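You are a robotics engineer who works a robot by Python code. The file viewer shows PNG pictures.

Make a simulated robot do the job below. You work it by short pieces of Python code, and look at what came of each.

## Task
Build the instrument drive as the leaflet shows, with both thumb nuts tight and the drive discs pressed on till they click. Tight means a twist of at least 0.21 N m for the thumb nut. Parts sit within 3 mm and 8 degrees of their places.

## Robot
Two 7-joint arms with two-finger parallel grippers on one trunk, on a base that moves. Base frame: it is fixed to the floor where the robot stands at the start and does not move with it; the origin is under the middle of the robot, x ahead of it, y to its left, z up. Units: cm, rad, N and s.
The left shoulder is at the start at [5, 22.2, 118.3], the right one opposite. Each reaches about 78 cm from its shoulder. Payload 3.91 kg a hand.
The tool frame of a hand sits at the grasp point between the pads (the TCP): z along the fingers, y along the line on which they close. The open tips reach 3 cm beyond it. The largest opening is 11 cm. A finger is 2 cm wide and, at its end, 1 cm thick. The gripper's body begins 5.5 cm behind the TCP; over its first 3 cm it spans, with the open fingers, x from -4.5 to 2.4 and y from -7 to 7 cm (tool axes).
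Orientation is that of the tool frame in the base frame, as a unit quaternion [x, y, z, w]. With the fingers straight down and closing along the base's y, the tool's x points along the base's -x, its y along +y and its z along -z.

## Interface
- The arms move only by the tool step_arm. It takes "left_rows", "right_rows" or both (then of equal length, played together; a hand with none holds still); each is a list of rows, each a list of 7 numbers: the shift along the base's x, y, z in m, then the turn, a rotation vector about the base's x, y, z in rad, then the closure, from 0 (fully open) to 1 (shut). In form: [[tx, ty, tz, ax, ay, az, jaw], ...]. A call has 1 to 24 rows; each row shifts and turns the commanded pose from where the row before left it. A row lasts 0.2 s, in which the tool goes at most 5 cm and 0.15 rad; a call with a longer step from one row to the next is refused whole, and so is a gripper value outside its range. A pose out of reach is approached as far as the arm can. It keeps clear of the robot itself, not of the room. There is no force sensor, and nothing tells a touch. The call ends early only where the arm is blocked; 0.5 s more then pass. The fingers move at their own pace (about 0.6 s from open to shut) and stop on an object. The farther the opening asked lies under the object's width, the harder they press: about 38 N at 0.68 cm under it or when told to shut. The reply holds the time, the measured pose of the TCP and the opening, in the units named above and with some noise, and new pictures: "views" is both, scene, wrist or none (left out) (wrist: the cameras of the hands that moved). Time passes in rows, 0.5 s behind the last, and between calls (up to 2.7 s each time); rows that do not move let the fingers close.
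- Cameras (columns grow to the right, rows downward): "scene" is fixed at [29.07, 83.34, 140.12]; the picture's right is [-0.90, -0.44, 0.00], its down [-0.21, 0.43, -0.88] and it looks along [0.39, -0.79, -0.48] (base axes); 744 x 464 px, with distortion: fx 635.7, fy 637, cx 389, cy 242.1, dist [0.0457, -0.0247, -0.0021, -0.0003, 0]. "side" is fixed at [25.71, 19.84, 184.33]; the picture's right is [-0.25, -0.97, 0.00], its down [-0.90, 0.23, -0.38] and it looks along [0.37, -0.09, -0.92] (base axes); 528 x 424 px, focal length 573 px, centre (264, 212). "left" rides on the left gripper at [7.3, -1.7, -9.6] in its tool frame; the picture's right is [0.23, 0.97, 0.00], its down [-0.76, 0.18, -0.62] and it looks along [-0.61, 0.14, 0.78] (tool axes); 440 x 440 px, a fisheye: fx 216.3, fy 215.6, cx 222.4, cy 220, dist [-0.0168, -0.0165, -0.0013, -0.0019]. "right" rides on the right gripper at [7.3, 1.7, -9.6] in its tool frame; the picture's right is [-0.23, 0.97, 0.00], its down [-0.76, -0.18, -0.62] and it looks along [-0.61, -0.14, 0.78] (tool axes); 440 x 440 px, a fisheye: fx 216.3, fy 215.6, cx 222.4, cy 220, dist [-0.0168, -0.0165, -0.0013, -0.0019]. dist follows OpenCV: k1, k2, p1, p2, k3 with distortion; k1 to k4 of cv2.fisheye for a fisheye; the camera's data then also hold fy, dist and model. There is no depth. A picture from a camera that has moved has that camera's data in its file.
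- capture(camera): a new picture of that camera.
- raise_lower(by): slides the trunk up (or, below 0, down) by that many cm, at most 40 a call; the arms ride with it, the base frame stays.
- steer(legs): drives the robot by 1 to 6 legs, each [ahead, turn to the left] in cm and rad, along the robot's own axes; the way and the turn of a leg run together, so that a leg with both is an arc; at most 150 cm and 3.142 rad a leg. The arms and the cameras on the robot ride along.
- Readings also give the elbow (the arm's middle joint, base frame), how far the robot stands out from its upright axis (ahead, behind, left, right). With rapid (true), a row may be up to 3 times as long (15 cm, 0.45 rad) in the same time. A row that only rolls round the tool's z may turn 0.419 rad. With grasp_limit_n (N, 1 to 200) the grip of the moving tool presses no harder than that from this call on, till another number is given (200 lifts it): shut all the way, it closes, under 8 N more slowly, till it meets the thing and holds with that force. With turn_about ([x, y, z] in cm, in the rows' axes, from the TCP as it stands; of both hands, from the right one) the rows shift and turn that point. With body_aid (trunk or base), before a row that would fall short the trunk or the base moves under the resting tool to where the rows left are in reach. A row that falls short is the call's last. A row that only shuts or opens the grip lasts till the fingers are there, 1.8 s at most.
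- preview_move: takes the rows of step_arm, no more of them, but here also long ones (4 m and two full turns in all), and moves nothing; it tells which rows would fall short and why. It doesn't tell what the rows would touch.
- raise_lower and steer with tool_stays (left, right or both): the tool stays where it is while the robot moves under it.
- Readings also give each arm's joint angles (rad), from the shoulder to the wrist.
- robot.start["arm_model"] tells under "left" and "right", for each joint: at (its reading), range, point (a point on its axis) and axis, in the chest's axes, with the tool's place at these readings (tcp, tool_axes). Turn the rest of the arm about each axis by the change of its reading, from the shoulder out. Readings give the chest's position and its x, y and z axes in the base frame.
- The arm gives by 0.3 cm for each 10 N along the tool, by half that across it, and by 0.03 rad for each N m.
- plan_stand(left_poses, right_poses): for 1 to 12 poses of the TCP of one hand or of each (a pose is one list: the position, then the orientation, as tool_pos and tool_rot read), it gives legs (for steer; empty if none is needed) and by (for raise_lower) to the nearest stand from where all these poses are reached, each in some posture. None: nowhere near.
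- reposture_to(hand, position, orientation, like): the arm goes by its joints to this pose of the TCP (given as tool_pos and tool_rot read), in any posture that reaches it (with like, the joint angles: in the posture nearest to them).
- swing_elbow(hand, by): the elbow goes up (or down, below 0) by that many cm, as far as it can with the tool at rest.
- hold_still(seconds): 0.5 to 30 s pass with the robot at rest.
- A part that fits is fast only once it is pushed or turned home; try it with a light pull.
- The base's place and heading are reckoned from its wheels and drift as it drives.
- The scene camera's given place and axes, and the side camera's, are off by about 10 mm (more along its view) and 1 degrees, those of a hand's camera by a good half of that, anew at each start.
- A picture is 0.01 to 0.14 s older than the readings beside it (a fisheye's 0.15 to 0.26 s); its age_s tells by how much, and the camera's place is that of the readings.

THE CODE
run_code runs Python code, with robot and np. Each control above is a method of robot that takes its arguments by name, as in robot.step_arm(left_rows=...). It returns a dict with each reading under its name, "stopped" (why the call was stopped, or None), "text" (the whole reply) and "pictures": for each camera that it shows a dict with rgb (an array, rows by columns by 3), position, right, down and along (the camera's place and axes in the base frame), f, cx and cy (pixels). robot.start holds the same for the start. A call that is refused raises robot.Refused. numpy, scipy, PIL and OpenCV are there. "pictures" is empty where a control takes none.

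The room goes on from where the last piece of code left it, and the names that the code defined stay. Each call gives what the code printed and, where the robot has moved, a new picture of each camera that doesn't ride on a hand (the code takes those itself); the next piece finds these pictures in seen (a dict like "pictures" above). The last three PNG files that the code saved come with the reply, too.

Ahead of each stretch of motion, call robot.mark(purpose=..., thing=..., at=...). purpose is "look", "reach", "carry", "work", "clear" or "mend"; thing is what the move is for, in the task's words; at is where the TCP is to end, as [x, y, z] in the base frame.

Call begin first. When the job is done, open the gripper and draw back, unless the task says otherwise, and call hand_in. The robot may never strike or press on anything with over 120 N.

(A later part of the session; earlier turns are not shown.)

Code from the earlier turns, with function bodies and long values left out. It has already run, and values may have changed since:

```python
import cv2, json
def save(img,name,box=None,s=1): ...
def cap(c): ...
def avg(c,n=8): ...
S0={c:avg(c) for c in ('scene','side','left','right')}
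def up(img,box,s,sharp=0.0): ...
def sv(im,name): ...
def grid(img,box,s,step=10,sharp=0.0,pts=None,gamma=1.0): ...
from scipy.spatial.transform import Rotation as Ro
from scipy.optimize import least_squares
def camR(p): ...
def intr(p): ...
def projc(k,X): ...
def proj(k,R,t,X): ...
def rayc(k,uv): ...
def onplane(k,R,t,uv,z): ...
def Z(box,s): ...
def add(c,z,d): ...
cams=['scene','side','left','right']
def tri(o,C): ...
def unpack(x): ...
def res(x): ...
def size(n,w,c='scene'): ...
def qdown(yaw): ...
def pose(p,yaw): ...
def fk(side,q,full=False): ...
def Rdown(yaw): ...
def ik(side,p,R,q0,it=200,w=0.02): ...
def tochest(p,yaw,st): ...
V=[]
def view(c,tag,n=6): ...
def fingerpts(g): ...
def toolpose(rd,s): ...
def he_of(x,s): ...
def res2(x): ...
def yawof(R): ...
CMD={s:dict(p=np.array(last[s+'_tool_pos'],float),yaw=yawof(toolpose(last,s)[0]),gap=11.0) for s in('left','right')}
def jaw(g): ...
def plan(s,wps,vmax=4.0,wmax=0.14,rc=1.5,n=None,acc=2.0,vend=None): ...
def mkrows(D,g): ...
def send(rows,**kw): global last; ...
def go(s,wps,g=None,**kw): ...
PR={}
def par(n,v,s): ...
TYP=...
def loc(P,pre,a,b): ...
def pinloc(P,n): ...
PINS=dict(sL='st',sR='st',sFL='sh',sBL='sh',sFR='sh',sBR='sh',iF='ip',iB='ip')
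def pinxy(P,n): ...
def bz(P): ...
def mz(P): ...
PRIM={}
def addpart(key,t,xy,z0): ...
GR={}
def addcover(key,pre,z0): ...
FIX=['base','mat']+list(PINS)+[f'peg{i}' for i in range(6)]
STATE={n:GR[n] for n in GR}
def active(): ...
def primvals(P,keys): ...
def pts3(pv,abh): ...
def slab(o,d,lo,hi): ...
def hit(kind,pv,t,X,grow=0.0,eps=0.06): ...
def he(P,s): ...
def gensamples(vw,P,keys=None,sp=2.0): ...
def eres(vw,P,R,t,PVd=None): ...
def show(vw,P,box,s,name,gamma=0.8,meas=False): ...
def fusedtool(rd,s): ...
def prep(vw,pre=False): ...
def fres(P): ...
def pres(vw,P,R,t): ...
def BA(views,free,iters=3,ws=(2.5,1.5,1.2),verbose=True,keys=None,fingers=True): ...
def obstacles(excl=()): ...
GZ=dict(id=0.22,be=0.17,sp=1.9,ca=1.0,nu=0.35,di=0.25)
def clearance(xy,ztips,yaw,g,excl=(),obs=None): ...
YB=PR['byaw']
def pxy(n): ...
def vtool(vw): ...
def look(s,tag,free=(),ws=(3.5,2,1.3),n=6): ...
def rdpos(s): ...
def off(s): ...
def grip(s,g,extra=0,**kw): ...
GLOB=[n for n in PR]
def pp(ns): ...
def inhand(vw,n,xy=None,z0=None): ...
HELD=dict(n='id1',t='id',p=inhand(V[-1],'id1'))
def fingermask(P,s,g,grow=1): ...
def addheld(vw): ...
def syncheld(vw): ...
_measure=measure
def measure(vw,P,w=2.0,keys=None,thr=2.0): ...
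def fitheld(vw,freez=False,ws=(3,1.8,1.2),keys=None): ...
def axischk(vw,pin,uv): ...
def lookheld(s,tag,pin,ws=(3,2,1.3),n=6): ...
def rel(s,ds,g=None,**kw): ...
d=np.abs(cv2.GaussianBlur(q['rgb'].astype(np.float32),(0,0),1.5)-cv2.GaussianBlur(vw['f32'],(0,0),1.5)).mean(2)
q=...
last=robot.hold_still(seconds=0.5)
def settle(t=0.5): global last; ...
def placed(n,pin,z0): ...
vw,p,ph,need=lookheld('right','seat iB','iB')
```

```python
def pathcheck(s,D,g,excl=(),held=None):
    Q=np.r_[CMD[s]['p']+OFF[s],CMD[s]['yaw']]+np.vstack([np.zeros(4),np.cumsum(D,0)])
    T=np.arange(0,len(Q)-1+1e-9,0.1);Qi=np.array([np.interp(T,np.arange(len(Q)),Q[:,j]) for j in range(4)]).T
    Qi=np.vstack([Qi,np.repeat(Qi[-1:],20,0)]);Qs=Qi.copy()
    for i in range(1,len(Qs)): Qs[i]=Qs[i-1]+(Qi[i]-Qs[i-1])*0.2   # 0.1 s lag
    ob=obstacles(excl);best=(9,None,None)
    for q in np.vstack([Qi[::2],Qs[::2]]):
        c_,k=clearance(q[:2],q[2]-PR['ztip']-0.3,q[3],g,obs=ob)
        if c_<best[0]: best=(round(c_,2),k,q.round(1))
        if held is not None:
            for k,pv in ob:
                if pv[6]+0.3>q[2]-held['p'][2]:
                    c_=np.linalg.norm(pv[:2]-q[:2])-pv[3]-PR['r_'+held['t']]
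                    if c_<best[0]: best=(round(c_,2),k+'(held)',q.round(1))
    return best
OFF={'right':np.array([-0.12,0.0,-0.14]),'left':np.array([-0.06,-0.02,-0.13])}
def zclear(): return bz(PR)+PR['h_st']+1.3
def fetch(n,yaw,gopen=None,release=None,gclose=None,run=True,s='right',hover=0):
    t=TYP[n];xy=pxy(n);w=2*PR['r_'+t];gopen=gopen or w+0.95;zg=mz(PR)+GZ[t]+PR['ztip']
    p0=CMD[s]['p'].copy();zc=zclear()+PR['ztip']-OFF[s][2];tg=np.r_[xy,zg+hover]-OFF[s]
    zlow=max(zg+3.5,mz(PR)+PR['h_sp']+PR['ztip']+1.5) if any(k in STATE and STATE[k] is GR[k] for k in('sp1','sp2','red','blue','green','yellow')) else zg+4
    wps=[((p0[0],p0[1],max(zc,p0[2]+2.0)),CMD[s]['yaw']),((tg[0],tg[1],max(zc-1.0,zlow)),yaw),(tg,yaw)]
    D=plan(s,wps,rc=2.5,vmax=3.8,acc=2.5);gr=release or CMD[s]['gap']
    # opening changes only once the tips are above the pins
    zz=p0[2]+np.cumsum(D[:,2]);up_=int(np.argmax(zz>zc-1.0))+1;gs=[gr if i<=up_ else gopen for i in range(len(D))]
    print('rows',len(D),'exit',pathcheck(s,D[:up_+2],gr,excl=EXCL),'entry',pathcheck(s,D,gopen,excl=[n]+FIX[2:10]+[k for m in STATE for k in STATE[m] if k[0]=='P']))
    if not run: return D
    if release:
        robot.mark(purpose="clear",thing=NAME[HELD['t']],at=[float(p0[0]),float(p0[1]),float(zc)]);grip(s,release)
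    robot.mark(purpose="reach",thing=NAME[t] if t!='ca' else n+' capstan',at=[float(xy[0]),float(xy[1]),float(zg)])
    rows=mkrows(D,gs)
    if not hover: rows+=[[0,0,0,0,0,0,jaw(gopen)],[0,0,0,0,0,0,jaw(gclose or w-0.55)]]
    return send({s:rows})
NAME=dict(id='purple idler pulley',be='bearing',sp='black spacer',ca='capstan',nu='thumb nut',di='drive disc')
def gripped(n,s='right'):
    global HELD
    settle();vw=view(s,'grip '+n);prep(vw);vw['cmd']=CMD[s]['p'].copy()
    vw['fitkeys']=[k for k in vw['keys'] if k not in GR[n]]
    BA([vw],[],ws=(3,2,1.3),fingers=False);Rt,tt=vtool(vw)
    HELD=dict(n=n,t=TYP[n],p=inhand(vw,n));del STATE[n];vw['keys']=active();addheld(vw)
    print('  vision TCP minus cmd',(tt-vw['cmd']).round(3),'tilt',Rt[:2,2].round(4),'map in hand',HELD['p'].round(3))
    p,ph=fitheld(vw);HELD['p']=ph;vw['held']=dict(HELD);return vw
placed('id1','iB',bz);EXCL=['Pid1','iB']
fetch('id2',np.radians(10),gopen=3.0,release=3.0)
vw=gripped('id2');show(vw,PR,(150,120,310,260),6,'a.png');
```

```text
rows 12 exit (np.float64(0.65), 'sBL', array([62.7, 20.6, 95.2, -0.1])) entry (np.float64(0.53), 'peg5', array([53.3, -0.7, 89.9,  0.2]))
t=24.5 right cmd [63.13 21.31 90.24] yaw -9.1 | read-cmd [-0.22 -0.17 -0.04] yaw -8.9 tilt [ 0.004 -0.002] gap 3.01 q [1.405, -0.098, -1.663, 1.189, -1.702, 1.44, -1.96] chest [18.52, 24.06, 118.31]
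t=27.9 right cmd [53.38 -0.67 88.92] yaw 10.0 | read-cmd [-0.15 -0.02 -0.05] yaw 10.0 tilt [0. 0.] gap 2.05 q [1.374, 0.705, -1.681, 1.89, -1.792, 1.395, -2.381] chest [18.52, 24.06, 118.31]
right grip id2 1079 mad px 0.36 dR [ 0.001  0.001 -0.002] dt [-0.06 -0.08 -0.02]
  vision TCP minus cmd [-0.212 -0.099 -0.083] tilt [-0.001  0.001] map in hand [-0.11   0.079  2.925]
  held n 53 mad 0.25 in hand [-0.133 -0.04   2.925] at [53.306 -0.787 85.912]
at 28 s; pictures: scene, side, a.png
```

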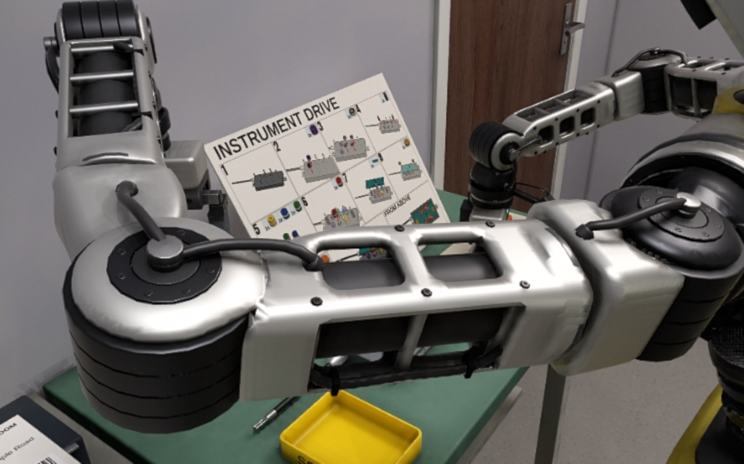

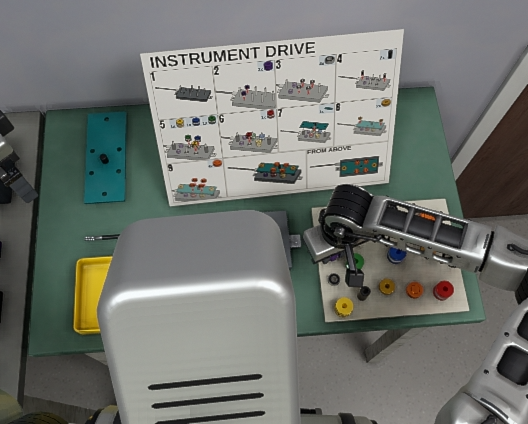

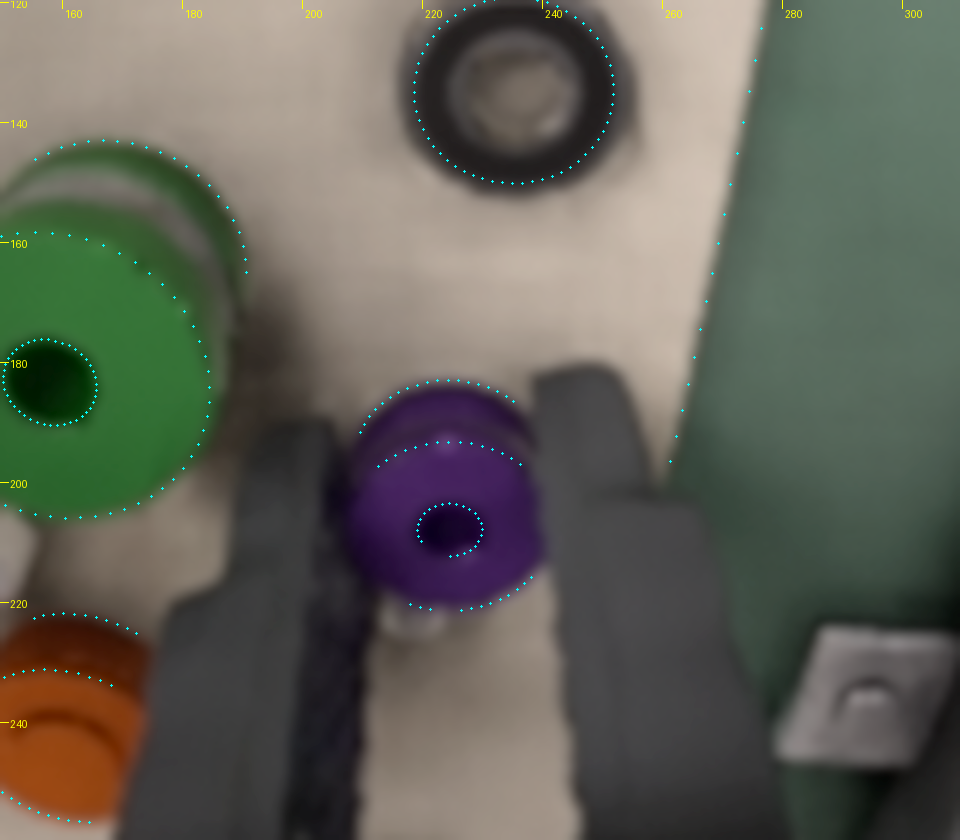

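```python
def Rz_(a): return Ro.from_euler('z',a).as_matrix()
def carry(pin,yaw,gap_above=0.45,s='right',zseat=None):
    pxy_=np.array(pinxy(PR,pin));ztop=bz(PR)+PR['h_'+PINS[pin]];hp=Rdown(yaw)@HELD['p']
    tg=np.r_[pxy_,ztop+gap_above]-hp-OFF[s];zc=max(zclear()-hp[2]-OFF[s][2],tg[2]+1.0);p0=CMD[s]['p'].copy()
    D=plan(s,[((p0[0],p0[1],zc),CMD[s]['yaw']),((tg[0],tg[1],zc),yaw),(tg,yaw)],rc=2.5,vmax=3.8,acc=2.5)
    print('rows',len(D),pathcheck(s,D,CMD[s]['gap']+0.55,held=HELD))
    robot.mark(purpose="carry",thing=(NAME[HELD['t']] if HELD['t']!='ca' else HELD['n']+' capstan')+' onto its '+dict(ip='pin',sh='shaft',st='stud')[PINS[pin]],at=[float(tg[0]),float(tg[1]),float((zseat or bz(PR))-hp[2])])
    ok=send({s:mkrows(D,CMD[s]['gap'])});settle()
    return lookheld(s,'hov '+HELD['n'],pin)
for t,(r_,h_) in dict(sh=(.36,5.2),st=(.28,5.8),ip=(.26,2.14)).items(): par('rt_'+t,r_,.05);par('ht_'+t,h_,.1)
for n,t in PINS.items(): PRIM[n+'_t']=('disc',lambda P,n=n,t=t:[*pinxy(P,n),0,P['rt_'+t],P['rt_'+t],bz(P)+P['ht_'+t],bz(P)+P['ht_'+t]],'T')
TOPS=[n+'_t' for n in PINS];FIX+=TOPS
for q in [S0['scene'],S0['side']]+V:
    if q['cam']=='right' and q['tag'] not in('stand',):
        q['keys']=q['keys']+TOPS
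        if 'fitkeys' in q: q['fitkeys']=q['fitkeys']+TOPS
GLOB+=[a+t for a in('rt_','ht_') for t in('sh','st','ip')]+['Pid1dx','Pid1dy']
OFF['right']=np.array([-0.17,-0.03,-0.12])
vw,p,ph,need=carry('iF',YB)
ALLV=[S0[c_] for c_ in cams]+V
SD,Cov=BA(ALLV,GLOB,ws=(1.5,1.2));pp([n for n in GLOB if n[:-1] not in TYP])
p,ph=fitheld(vw);need=np.array(pinxy(PR,'iF'))-p[:2];print(need,p[2]-bz(PR))
show(vw,PR,(60,100,340,280),5,'a.png',gamma=0.7);
```

```text
rows 11 (np.float64(0.36), 'peg5', array([53.2, -0.7, 88.8,  0.2]))
t=31.1 right cmd [57.85 22.19 92.98] yaw -9.1 | read-cmd [-0.37  0.05 -0.15] yaw -9.1 tilt [-0.    -0.002] gap 2.05 q [1.449, -0.028, -1.648, 1.478, -1.686, 1.491, -1.749] chest [18.42, 24.14, 118.18]
right hov id2 655 mad px 0.35 dR [-0.    -0.001  0.001] dt [ 0.06 -0.02 -0.08]
  vision TCP [57.536 22.219 92.751] minus cmd [-0.312  0.03  -0.229] tilt [ 0.001 -0.002]
  held n 48 mad 0.47 in hand [-0.117 -0.029  2.925] at [57.65  22.165 89.826]
  need [ 0.153 -0.067] underside above base 2.561 above pin top 0.341
scene start 1139 mad px 0.24 dR [-0.002  0.002  0.005] dt [-0.55  0.22 -0.14]
side start 1059 mad px 0.20 dR [0.004 0.008 0.007] dt [ 0.33 -0.54  0.54]
left start 465 mad px 0.26 dR [-0.001  0.006 -0.004] dt [ 0.26 -0.08  0.22]
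right start 653 mad px 0.28 dR [0.001 0.006 0.005] dt [ 0.17 -0.03  0.14]
right stand 1002 mad px 0.30 dR [0.001 0.    0.   ] dt [ 0.02  0.01 -0.02]
left stand 714 mad px 0.23 dR [ 0.002 -0.    -0.003] dt [ 0.07  0.06 -0.08]
right mid1 1513 mad px 0.27 dR [-0.     0.003  0.001] dt [-0.01  0.01  0.06]
left park 428 mad px 0.26 dR [-0.003  0.002  0.009] dt [-0.04 -0.03  0.04]
right hov id1 1336 mad px 0.25 dR [-0.001  0.001 -0.001] dt [0.02 0.03 0.02]
right grip id1 1131 mad px 0.23 dR [-0.  0.  0.] dt [-0.08 -0.03  0.04]
right hov iB 809 mad px 0.29 dR [ 0.    -0.002 -0.002] dt [0.03 0.03 0.04]
right hov3 iB 824 mad px 0.26 dR [ 0.001 -0.002 -0.   ] dt [-0.07 -0.03 -0.07]
right in3 iB 851 mad px 0.27 dR [ 0.001 -0.002  0.   ] dt [-0.   -0.03  0.01]
right seat iB 950 mad px 0.32 dR [-0.    -0.002  0.   ] dt [ 0.09  0.09 -0.  ]
right grip id2 1091 mad px 0.28 dR [ 0.001  0.002 -0.002] dt [-0.04 -0.07  0.01]
right hov id2 651 mad px 0.31 dR [-0.001 -0.     0.001] dt [ 0.06 -0.03 -0.06]
tz=85.348(0.240) bx=59.479(0.040) by=16.327(0.028) byaw=-0.158(0.001) bhx=5.404(0.008) bhy=10.417(0.014) bh=1.949(0.111) su=8.193(0.011) sv=2.593(0.004) su1=1.187(0.005) su2=-3.604(0.007) iu=5.394(0.010) iv=2.585(0.007) pv0=0.045(0.005) pu0=0.038(0.005) r_sh=0.398(0.002) r_st=0.399(0.003) r_ip=0.301(0.006) h_sh=5.280(0.030) h_st=5.800(0.030) h_ip=2.220(0.030) mx=50.605(0.050) my=-10.693(0.046) myaw=-0.157(0.001) mhx=10.715(0.015) mhy=12.733(0.019) mh=0.564(0.112) r_id=1.076(0.004) h_id=1.359(0.012) rh_id=0.344(0.005) r_be=1.080(0.100) h_be=0.812(0.012) rh_be=0.420(0.100) r_sp=0.866(0.004) h_sp=3.611(0.017) rh_sp=0.484(0.005) r_ca=1.476(0.003) h_ca=2.555(0.009) rh_ca=0.449(0.004) r_nu=1.362(0.005) h_nu=1.383(0.015) rh_nu=0.403(0.007) r_di=1.360(0.003) h_di=1.128(0.008) rh_di=0.700(0.100) r_be_o=0.939(0.004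) r_be_i=0.620(0.050) cx=83.078(0.065) cy=36.276(0.050) cyaw=-1.730(0.002) chx=3.755(0.008) chy=9.767(0.019) ch=0.406(0.111) crh=0.454(0.008) ku=-1.189(0.025) kr=0.663(0.013) kh=1.859(0.038) bias_scene=-0.206(0.024) bias_side=-0.053(0.023) bias_left=-0.131(0.020) bias_right=-0.200(0.014) he_left0=-0.002(0.002) he_left1=0.009(0.002) he_left2=-0.008(0.002) he_left3=-0.049(0.046) he_left4=-0.119(0.041) he_left5=0.292(0.214) he_right0=0.006(0.001) he_right1=-0.002(0.001) he_right2=0.003(0.001) he_right3=0.185(0.037) he_right4=-0.072(0.023) he_right5=0.052(0.213) fw=0.956(0.013) ztip=2.649(0.212) gofs=0.095(0.036) rt_sh=0.339(0.004) rt_st=0.291(0.004) rt_ip=0.244(0.007) ht_sh=5.169(0.010) ht_st=5.834(0.011) ht_ip=2.172(0.021) Pid1dx=0.005(0.028) Pid1dy=-0.003(0.024)
  held n 48 mad 0.54 in hand [-0.1   -0.025  2.925] at [57.636 22.161 89.842]
[ 0.19  -0.071] 2.545881794417298
at 32 s; pictures: scene, side, a.png
```

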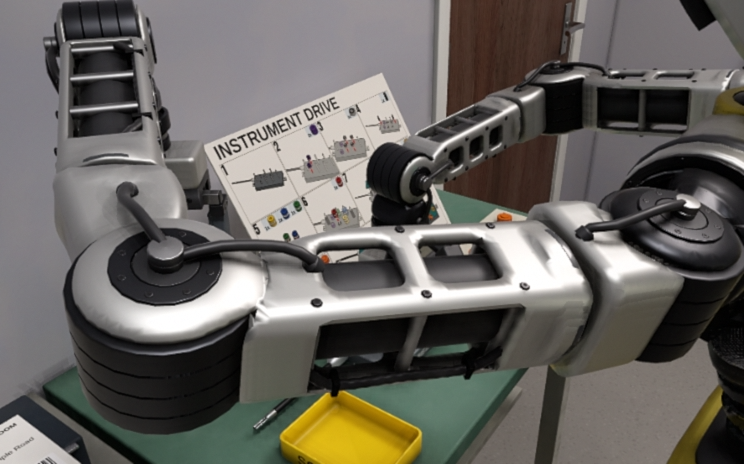

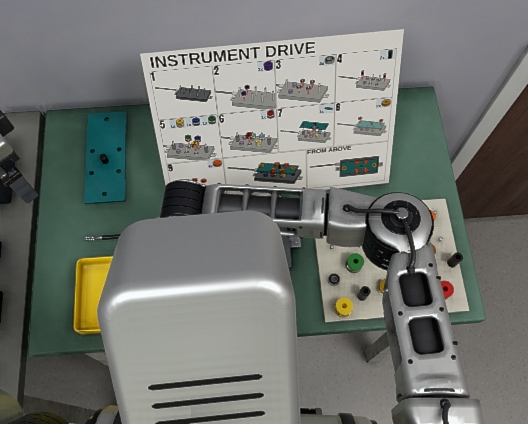

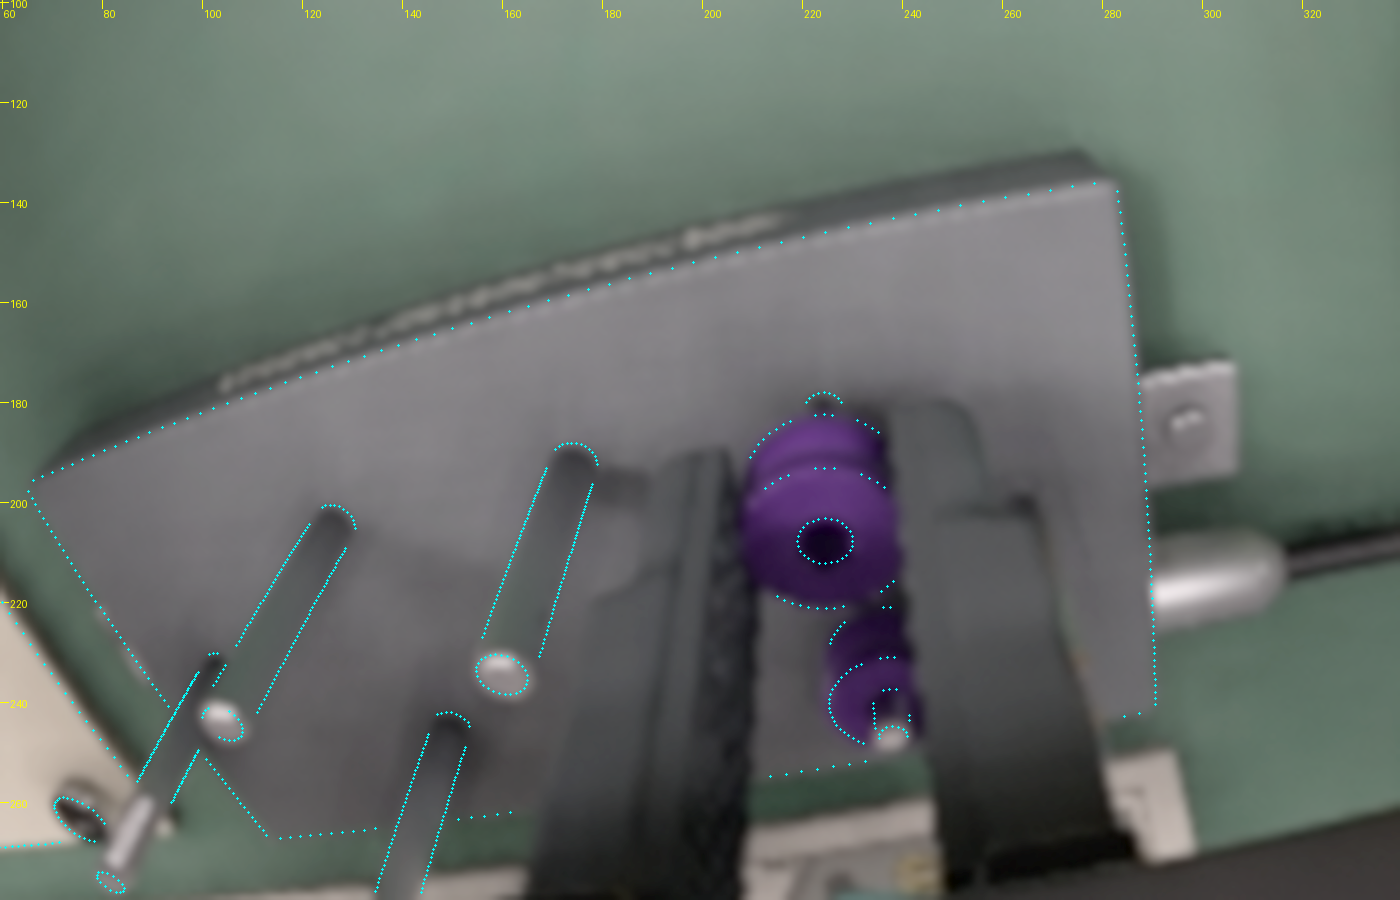

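```python
def enter(pin,need,p,depth=0.7,s='right'):
    above=p[2]-bz(PR)-PR['h_'+PINS[pin]];d1=max(above-0.2,0);rest=above-d1+depth
    rel(s,[(need[0],need[1],-d1),(0,0,-0.1*rest),(0,0,-0.2*rest),(0,0,-0.3*rest),(0,0,-0.4*rest)]);settle()
    z0=p[2];r_=lookheld(s,'in '+HELD['n'],pin);print('  went down %.3f of %.3f'%(z0-r_[1][2],above+depth));return r_
def seat(pin,need,p,z0,s='right',extra=0.0,k=0.6):
    dz=p[2]-z0+extra;tg=CMD[s]['p']+np.r_[k*np.array(need),-dz+0.15]
    D=plan(s,[(tg,CMD[s]['yaw'])],vmax=1.1,acc=1.5);D=np.vstack([D,[0,0,-0.15,0]])
    send({s:mkrows(D,CMD[s]['gap'])});settle()
    r_=lookheld(s,'seat '+HELD['n'],pin);print('  went down %.3f of %.3f'%(p[2]-r_[1][2],dz));return r_
vw,p,ph,need=enter('iF',(0.17,-0.07),p)
show(vw,PR,(150,130,310,270),5,'a.png',gamma=0.7);
```

```text
t=32.8 right cmd [58.02 22.12 91.95] yaw -9.1 | read-cmd [-0.21 -0.02 -0.22] yaw -8.9 tilt [-0.004 -0.002] gap 2.05 q [1.433, -0.033, -1.662, 1.454, -1.695, 1.475, -1.766] chest [18.39, 24.13, 118.17]
right in id2 624 mad px 0.35 dR [-0.001 -0.    -0.   ] dt [-0.01  0.04  0.07]
  vision TCP [57.799 22.147 91.777] minus cmd [-0.219  0.028 -0.177] tilt [-0.004 -0.003]
  held n 39 mad 0.33 in hand [-0.086 -0.031  2.925] at [57.868 22.095 88.851]
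  need [-0.042 -0.005] underside above base 1.555 above pin top -0.665
  went down 0.991 of 1.026
at 33 s; pictures: scene, side, a.png
```

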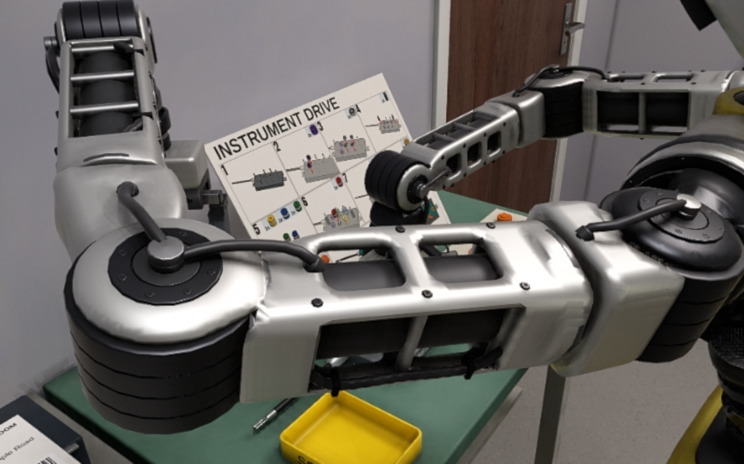

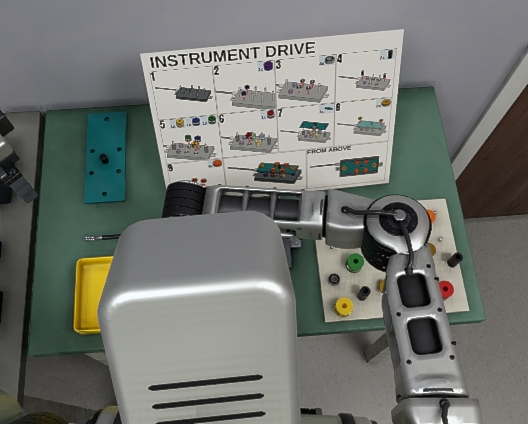

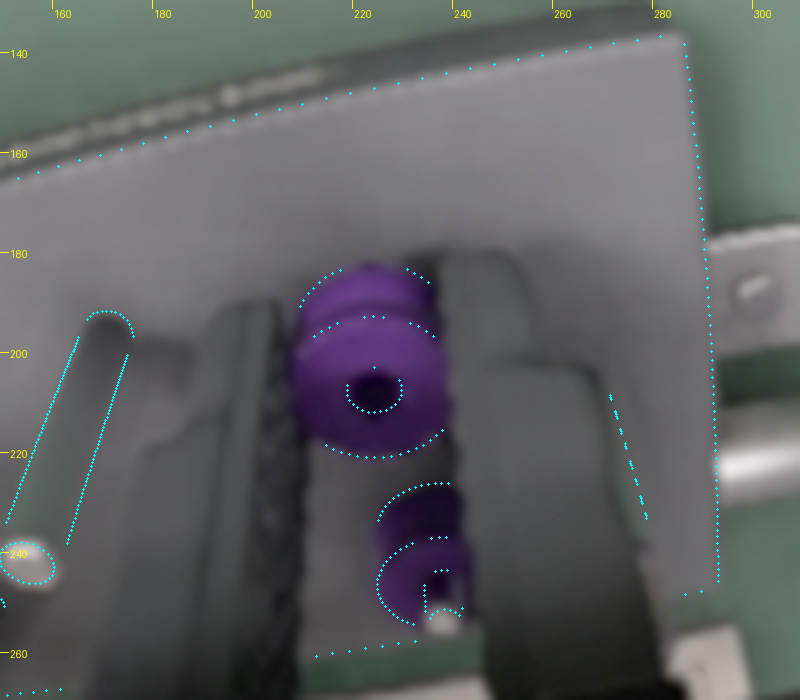

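```python
vw,p,ph,need=seat('iF',need,p,bz(PR));im1=show(vw,PR,(150,130,310,270),5,None,gamma=0.7)
assert p[2]-bz(PR)<0.15
placed('id2','iF',bz);EXCL=['Pid2','iF'];OFF['right']=np.array([-0.2,-0.03,-0.12])
fetch('be1',YB,release=3.0,gopen=3.1)
vw=gripped('be1');im2=show(vw,PR,(150,130,310,270),5,None,gamma=0.7);sv(np.hstack([im1,im2]),'a.png')
```

```text
t=34.4 right cmd [57.99 22.12 90.4 ] yaw -9.1 | read-cmd [-0.28  0.01 -0.04] yaw -8.9 tilt [-0.002  0.   ] gap 2.05 q [1.408, -0.031, -1.682, 1.447, -1.717, 1.449, -1.77] chest [18.41, 24.15, 118.17]
right seat id2 615 mad px 0.39 dR [-0.001 -0.001 -0.001] dt [ 0.08 -0.03 -0.03]
  vision TCP [57.792 22.087 90.316] minus cmd [-0.201 -0.029 -0.083] tilt [-0.001 -0.001]
  held n 39 mad 0.48 in hand [-0.107 -0.031  2.925] at [57.889 22.037 87.391]
  need [-0.062  0.053] underside above base 0.094 above pin top -2.126
  went down 1.461 of 1.555
rows 12 exit (np.float64(0.53), 'sFL', array([57.9, 21.3, 95.3, -0.2])) entry (np.float64(2.26), 'd3', array([61.2, -1.8, 90. , -0.2]))
t=35.5 right cmd [57.99 22.12 90.4 ] yaw -9.1 | read-cmd [-0.2  -0.22 -0.13] yaw -9.1 tilt [-0.002  0.   ] gap 3.03 q [1.407, -0.03, -1.682, 1.445, -1.719, 1.445, -1.772] chest [18.42, 24.14, 118.17]
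t=39.0 right cmd [61.4  -1.8  88.85] yaw -9.1 | read-cmd [-0.44 -0.19 -0.09] yaw -8.9 tilt [-0.002 -0.002] gap 2.03 q [1.388, 0.539, -1.648, 1.513, -1.719, 1.395, -2.272] chest [18.42, 24.13, 118.17]
right grip be1 779 mad px 0.26 dR [0.001 0.001 0.001] dt [0.17 0.06 0.02]
  vision TCP minus cmd [-0.269 -0.124 -0.069] tilt [-0.003 -0.001] map in hand [-0.062  0.108  2.87 ]
  held n 47 mad 0.61 in hand [-0.044  0.011  2.87 ] at [61.163 -1.927 85.912]
at 40 s; pictures: scene, side, a.png
```

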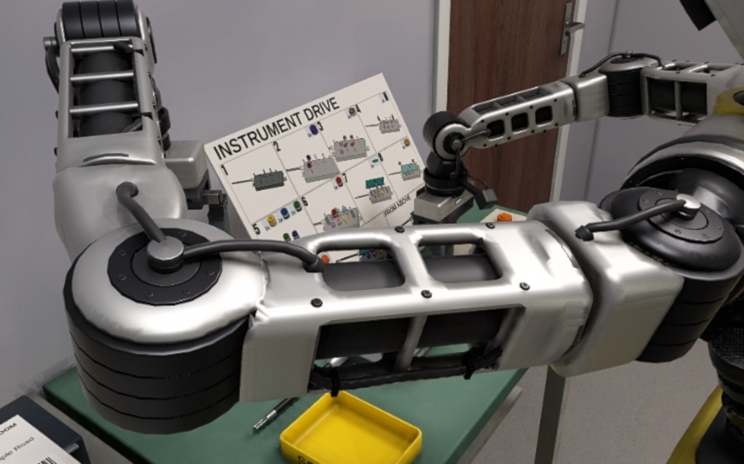

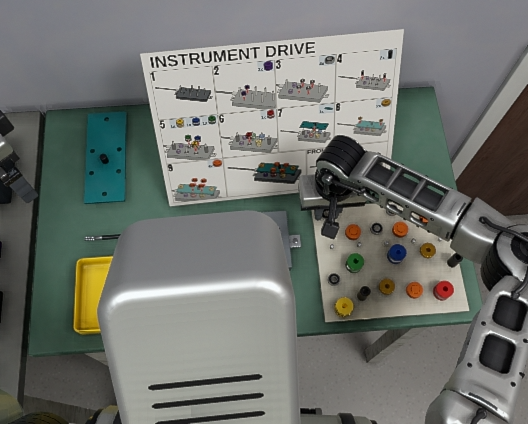

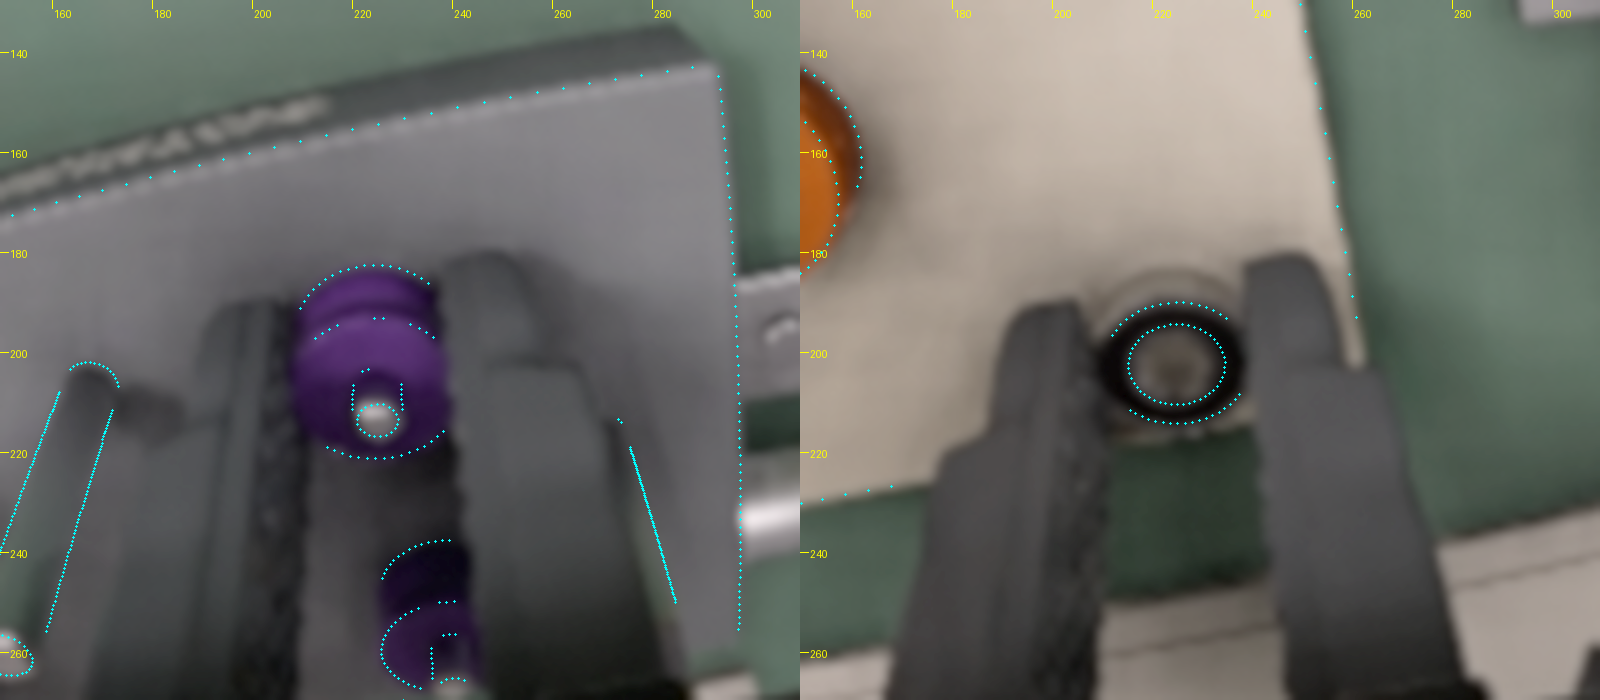

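```python
par('r_beH_o',0.88,.05);par('r_beH_i',0.6,.05)
_addpart=addpart
def addpart(key,t,xy,z0):
    ks=_addpart(key,t,xy,z0)
    if t=='be':
        for sfx in('_o','_i'):
            rn='r_beH'+sfx;PRIM[key+sfx]=('disc',lambda P,rn=rn:[*xy(P),0,P[rn],P[rn],z0(P)+P['h_be'],z0(P)+P['h_be']],'T')
    return ks
def fitradii(vw,ns):
    k=vw['hk'];ns=[k+'x',k+'y']+ns;m0=vw['m']
    for w in(2,1.3):
        vw['m']=_measure(vw,PR,w,vw['hkeys'],1.2)
        def f(x):
            P=dict(PR);P.update(zip(ns,x));return eres(vw,P,vw['R'],vw['t'])
        s_=least_squares(f,[PR[n] for n in ns],loss='cauchy',f_scale=1.3,x_scale=0.01,diff_step=1e-7);PR.update(zip(ns,s_.x))
    print(dict(zip(ns,s_.x.round(3))),1.48*np.median(np.abs(s_.fun*vw['m']['sig'])));vw['m']=m0
vw['keys']=vw['wkeys'];addheld(vw);fitradii(vw,['r_beH_o','r_beH_i']);p,ph=fitheld(vw);HELD['p']=ph
OFF['right']=np.array([-0.25,0.0,-0.17])
vw,p,ph,need=carry('sBL',YB)
show(vw,PR,(60,100,340,280),5,'a.png',gamma=0.7);
```

```text
{'H013x': np.float64(61.162), 'H013y': np.float64(-1.952), 'r_beH_o': np.float64(0.969), 'r_beH_i': np.float64(0.584)} 0.44905561136398897
  held n 48 mad 0.45 in hand [-0.047 -0.013  2.87 ] at [61.162 -1.951 85.912]
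rows 10 (np.float64(2.53), 'd3', array([61.1, -1.8, 90.1, -0.2]))
t=42.0 right cmd [62.48 17.14 96.07] yaw -9.1 | read-cmd [-0.29 -0.19 -0.2 ] yaw -9.1 tilt [-0.002 -0.002] gap 2.02 q [1.497, 0.058, -1.587, 1.365, -1.637, 1.539, -1.955] chest [18.42, 24.13, 118.18]
right hov be1 998 mad px 0.27 dR [0.002 0.001 0.001] dt [0.08 0.07 0.  ]
  vision TCP [62.253 17.027 95.881] minus cmd [-0.229 -0.114 -0.185] tilt [-0.003  0.   ]
  held n 45 mad 0.25 in hand [-0.077 -0.025  2.87 ] at [62.316 16.991 93.011]
  need [-0.039  0.129] underside above base 5.715 above pin top 0.435
at 42 s; pictures: scene, side, a.png
```

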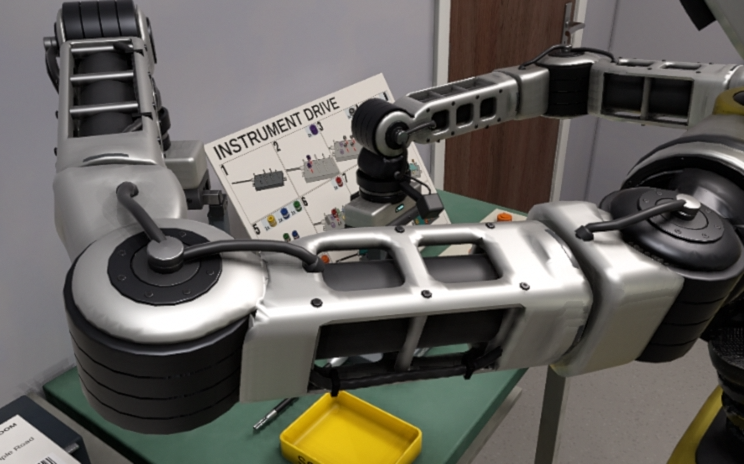

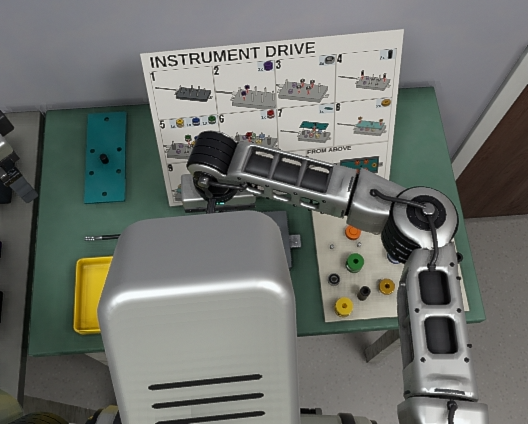

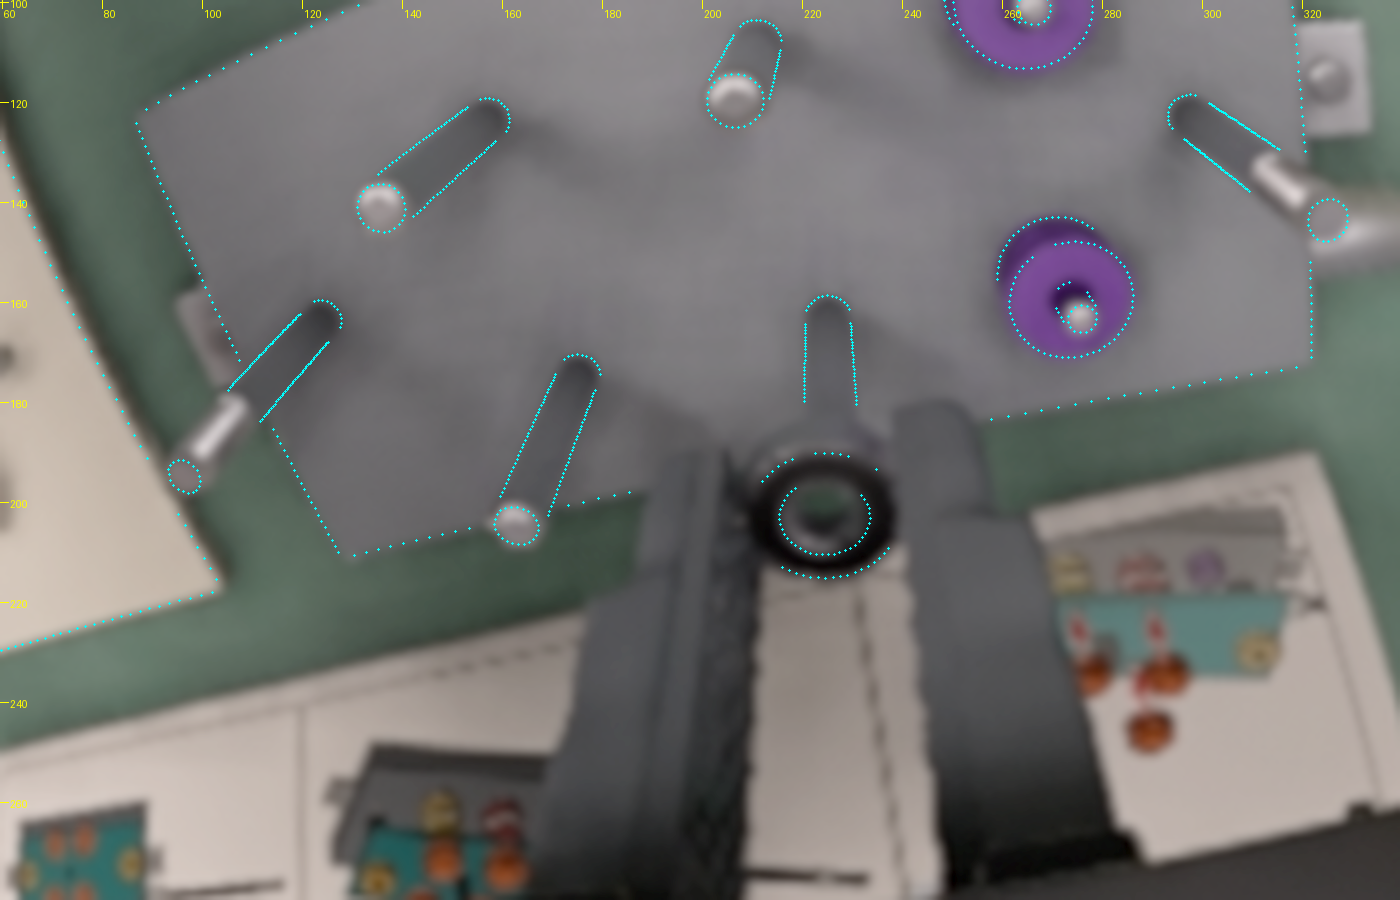

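```python
def put(pin,need,p,z0,depth=0.7):
    pz=p[2];above=p[2]-bz(PR)-PR['h_'+PINS[pin]]
    vw,p,ph,need=enter(pin,need,p,depth);im1=show(vw,PR,(150,130,310,270),5,None,gamma=0.7)
    good=(pz-p[2])>above+depth-0.2 and np.linalg.norm((ph-HELD['p'])[:2])<0.12
    if not good: sv(im1,'a.png');print('NOT ON');return False,vw,p,ph,need
    vw,p,ph,need=seat(pin,need,p,z0);im2=show(vw,PR,(150,130,310,270),5,None,gamma=0.7);sv(np.hstack([im1,im2]),'a.png')
    return abs(p[2]-z0)<0.15,vw,p,ph,need
ok,vw,p,ph,need=put('sBL',(-0.03,0.13),p,bz(PR)+0.03);print(ok)
```

```text
t=43.7 right cmd [62.45 17.27 94.93] yaw -9.1 | read-cmd [-0.14 -0.14 -0.06] yaw -8.9 tilt [-0.006 -0.002] gap 2.02 q [1.48, 0.045, -1.6, 1.349, -1.649, 1.525, -1.958] chest [18.41, 24.11, 118.17]
right in be1 981 mad px 0.28 dR [-0.001 -0.     0.001] dt [-0.03  0.07 -0.08]
  vision TCP [62.273 17.2   94.792] minus cmd [-0.18  -0.071 -0.139] tilt [-0.006 -0.003]
  held n 43 mad 0.33 in hand [-0.083 -0.031  2.87 ] at [62.333 17.149 91.922]
  need [-0.056 -0.029] underside above base 4.626 above pin top -0.654
  went down 1.089 of 1.135
t=45.9 right cmd [62.42 17.25 90.34] yaw -9.1 | read-cmd [-0.15  0.01 -0.07] yaw -8.8 tilt [-0.002 -0.002] gap 2.02 q [1.407, 0.038, -1.653, 1.321, -1.707, 1.447, -1.967] chest [18.42, 24.13, 118.18]
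right seat be1 1129 mad px 0.28 dR [ 0.001 -0.    -0.001] dt [-0.06 -0.05  0.02]
  vision TCP [62.206 17.207 90.303] minus cmd [-0.213 -0.047 -0.033] tilt [-0.002 -0.001]
  held n 25 mad 0.31 in hand [-0.073 -0.044  2.87 ] at [62.265 17.15  87.433]
  need [ 0.012 -0.03 ] underside above base 0.137 above pin top -5.143
  went down 4.489 of 4.596
True
at 46 s; pictures: scene, side, a.png
```

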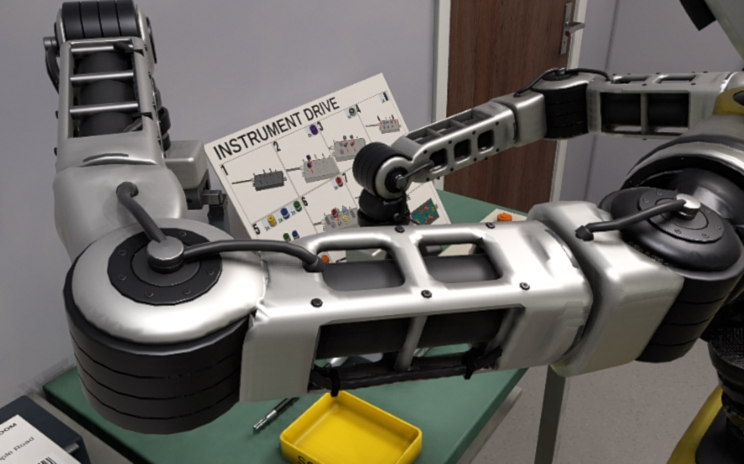

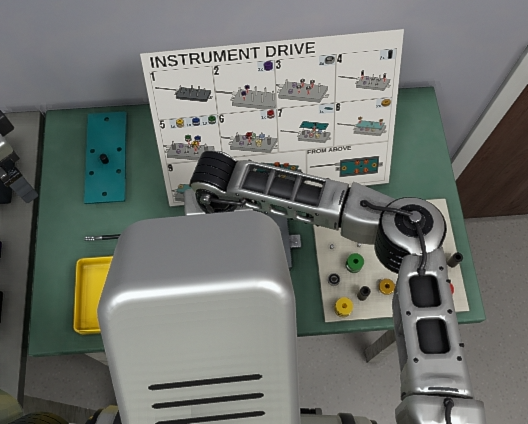

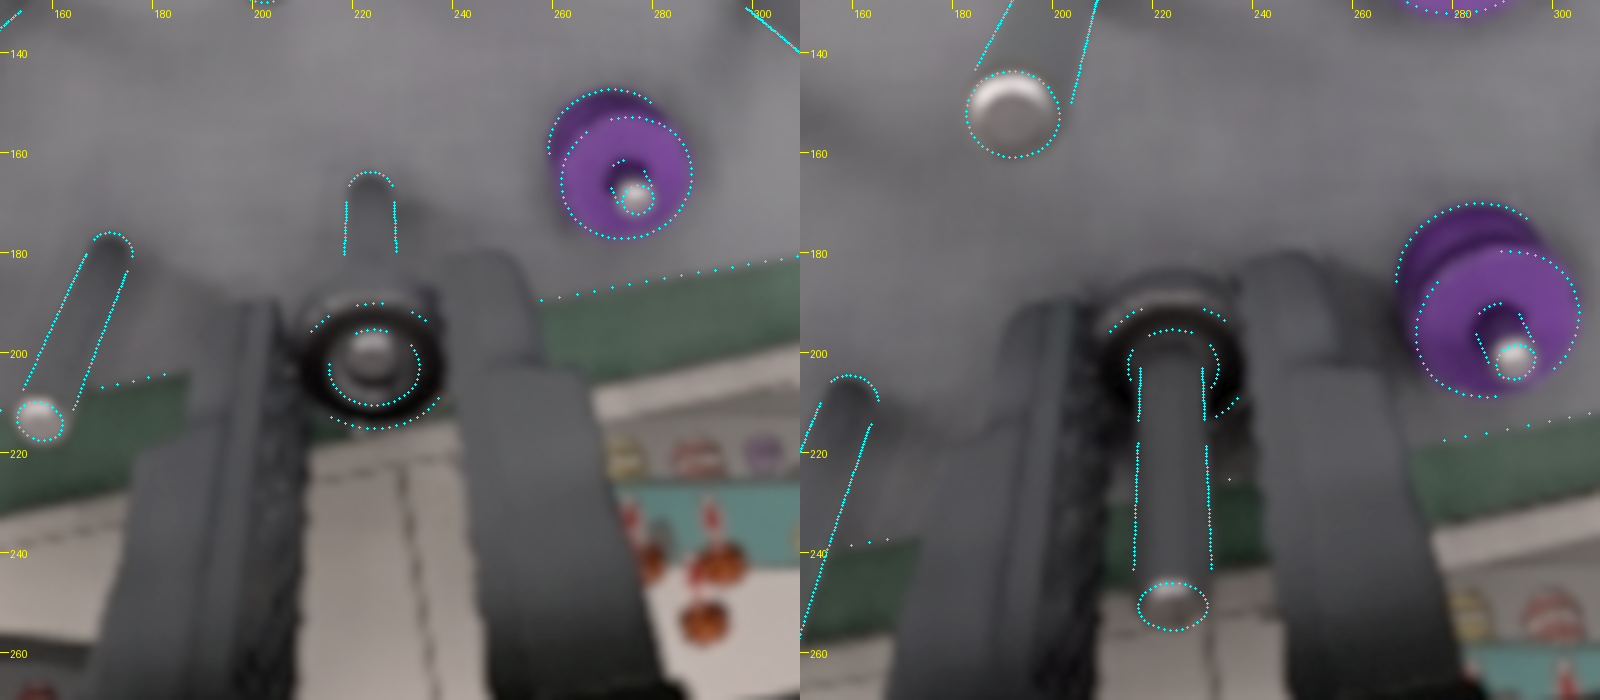

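```python
def yawscan(n,g=None,rng=range(-100,31,5)):
    t=TYP[n];g=g or 2*PR['r_'+t]+0.85;ob=obstacles([n])
    print(n,' '.join('%d:%.1f'%(y,min(clearance(pxy(n),mz(PR)+GZ[t],np.radians(y),g,obs=ob)[0],3)) for y in rng))
for n in('be4','be3','be2'): yawscan(n)
placed('be1','sBL',bz);EXCL=['Pbe1','sBL'];OFF['right']=np.array([-0.23,-0.1,-0.1])
fetch('be4',np.radians(-32),release=3.0,gopen=3.0)
vw=gripped('be4');OFF['right']=np.array([-0.22,-0.09,-0.17])
assert abs(last['right_finger_gap']-2.03)<0.15
vw,p,ph,need=carry('sBR',YB)
show(vw,PR,(100,120,340,260),5,'a.png',gamma=0.7);
```

```text
be4 -100:1.3 -95:1.4 -90:1.4 -85:1.4 -80:1.3 -75:1.3 -70:1.2 -65:1.2 -60:1.3 -55:1.3 -50:1.5 -45:1.6 -40:1.7 -35:1.5 -30:1.3 -25:1.1 -20:0.9 -15:0.7 -10:0.6 -5:0.5 0:0.5 5:0.5 10:0.6 15:0.6 20:0.7 25:0.7 30:0.6
be3 -100:0.1 -95:0.1 -90:0.2 -85:0.2 -80:0.3 -75:0.3 -70:0.2 -65:0.2 -60:0.2 -55:0.1 -50:0.1 -45:0.3 -40:0.3 -35:0.3 -30:0.4 -25:0.4 -20:0.4 -15:0.5 -10:0.4 -5:0.4 0:0.3 5:0.3 10:0.3 15:0.4 20:0.4 25:0.5 30:0.6
be2 -100:0.1 -95:0.2 -90:0.2 -85:0.2 -80:0.2 -75:0.2 -70:0.1 -65:0.1 -60:0.1 -55:0.2 -50:0.3 -45:0.5 -40:0.7 -35:0.9 -30:1.1 -25:1.3 -20:1.4 -15:1.6 -10:1.6 -5:1.4 0:1.3 5:1.2 10:1.1 15:1.1 20:1.1 25:1.2 30:1.3
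rows 11 exit (np.float64(0.61), 'Pid1', array([62.2, 17.2, 91.4, -0.2])) entry (np.float64(1.33), 'green', array([48.8,  0.1, 88.7, -0.6]))
t=47.0 right cmd [62.42 17.25 90.34] yaw -9.1 | read-cmd [-0.15 -0.   -0.05] yaw -8.8 tilt [-0.002 -0.002] gap 3.02 q [1.407, 0.038, -1.653, 1.321, -1.707, 1.447, -1.967] chest [18.42, 24.13, 118.18]
t=50.3 right cmd [49.05  0.18 88.83] yaw -32.0 | read-cmd [ 0.09 -0.13 -0.14] yaw -31.9 tilt [ 0.006 -0.002] gap 2.01 q [1.353, 0.77, -1.7, 2.058, -1.848, 1.4, -1.541] chest [18.36, 24.01, 118.41]
right grip be4 735 mad px 0.31 dR [-0.001  0.001  0.   ] dt [0.05 0.05 0.08]
  vision TCP minus cmd [ 0.134 -0.08  -0.052] tilt [ 0.005 -0.002] map in hand [ 0.313 -0.211  2.865]
  held n 56 mad 0.26 in hand [ 0.359 -0.029  2.865] at [48.882  0.258 85.912]
rows 9 (np.float64(1.34), 'green', array([48.8,  0.1, 88.9, -0.6]))
t=53.0 right cmd [62.1  12.45 96.06] yaw -9.1 | read-cmd [-0.13 -0.09 -0.11] yaw -9.2 tilt [-0.002 -0.002] gap 2.02 q [1.517, 0.19, -1.6, 1.454, -1.618, 1.527, -1.997] chest [18.46, 23.99, 117.94]
right hov be4 1085 mad px 0.31 dR [ 0.001 -0.001  0.003] dt [0.08 0.08 0.01]
  vision TCP [62.016 12.433 95.959] minus cmd [-0.086 -0.019 -0.102] tilt [-0.001 -0.001]
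  held n 44 mad 0.34 in hand [ 0.32  -0.029  2.865] at [61.691 12.45  93.095]
  need [-0.169 -0.06 ] underside above base 5.798 above pin top 0.518
at 54 s; pictures: scene, side, a.png
```

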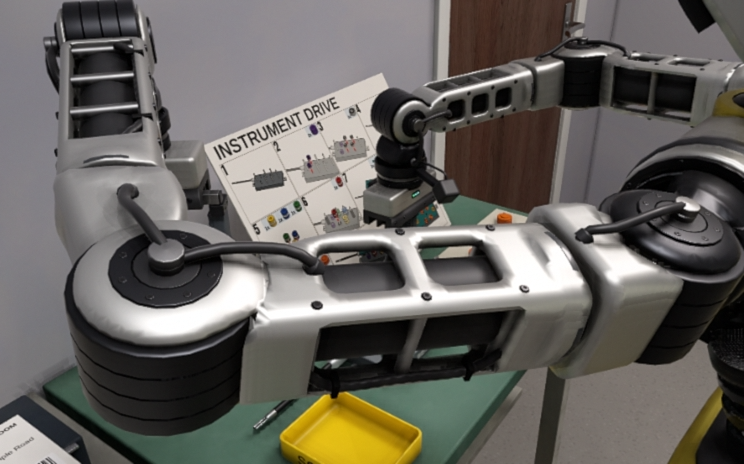

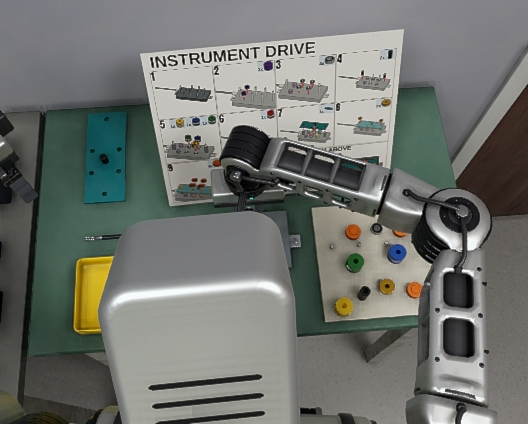

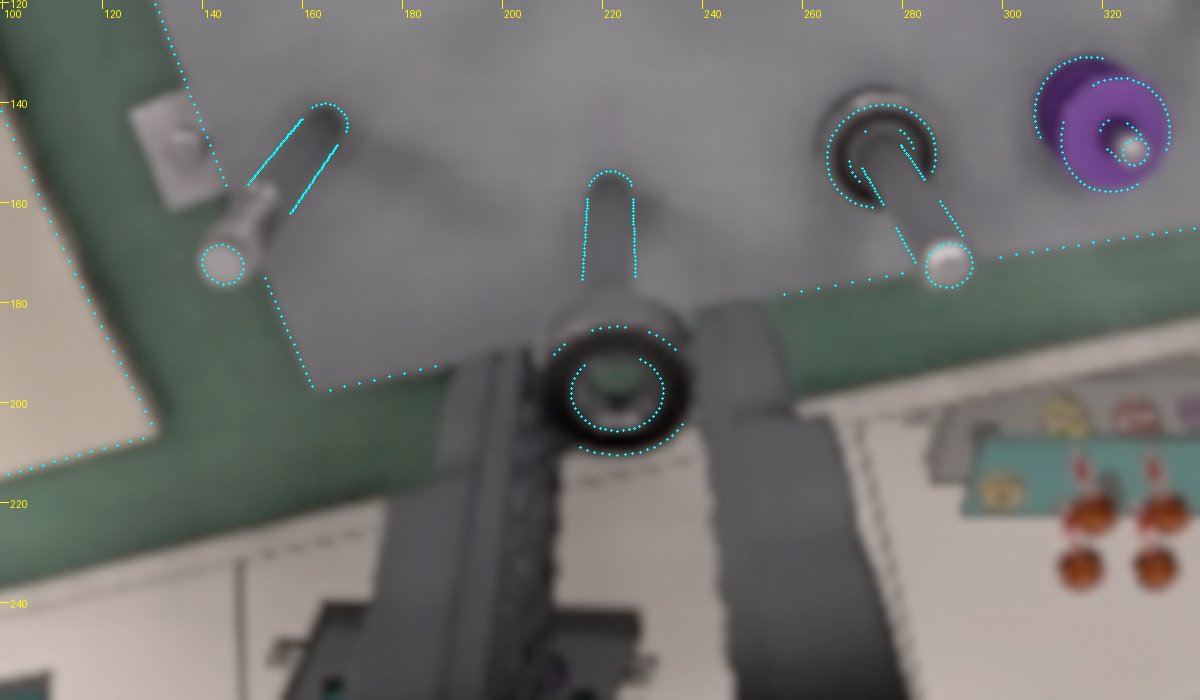

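```python
HELD['p']=ph
ok,vw,p,ph,need=put('sBR',need,p,bz(PR)+0.06);print(ok)
```

```text
t=54.8 right cmd [61.93 12.39 94.84] yaw -9.1 | read-cmd [-0.19 -0.15 -0.15] yaw -9.2 tilt [-0.002 -0.002] gap 2.02 q [1.496, 0.195, -1.616, 1.463, -1.639, 1.506, -1.991] chest [18.46, 23.99, 117.94]
right in be4 1105 mad px 0.33 dR [ 0.001 -0.001  0.002] dt [ 0.07  0.11 -0.06]
  vision TCP [61.808 12.346 94.647] minus cmd [-0.124 -0.046 -0.196] tilt [-0.002 -0.001]
  held n 31 mad 0.27 in hand [ 0.341 -0.02   2.865] at [61.464 12.378 91.783]
  need [0.059 0.012] underside above base 4.487 above pin top -0.793
  went down 1.312 of 1.218
t=56.8 right cmd [61.97 12.4  90.42] yaw -9.1 | read-cmd [-0.04 -0.12  0.16] yaw -9.2 tilt [-0.    -0.002] gap 2.02 q [1.426, 0.185, -1.663, 1.428, -1.696, 1.436, -2.004] chest [18.46, 23.99, 117.94]
right seat be4 1232 mad px 0.36 dR [ 0.001 -0.     0.002] dt [-0.09  0.04 -0.22]
  vision TCP [61.833 12.332 90.355] minus cmd [-0.134 -0.068 -0.061] tilt [-0.002 -0.001]
  held n 23 mad 0.25 in hand [ 0.319 -0.026  2.865] at [61.509 12.353 87.491]
  need [0.014 0.037] underside above base 0.195 above pin top -5.085
  went down 4.292 of 4.427
True
at 57 s; pictures: scene, side, a.png
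```

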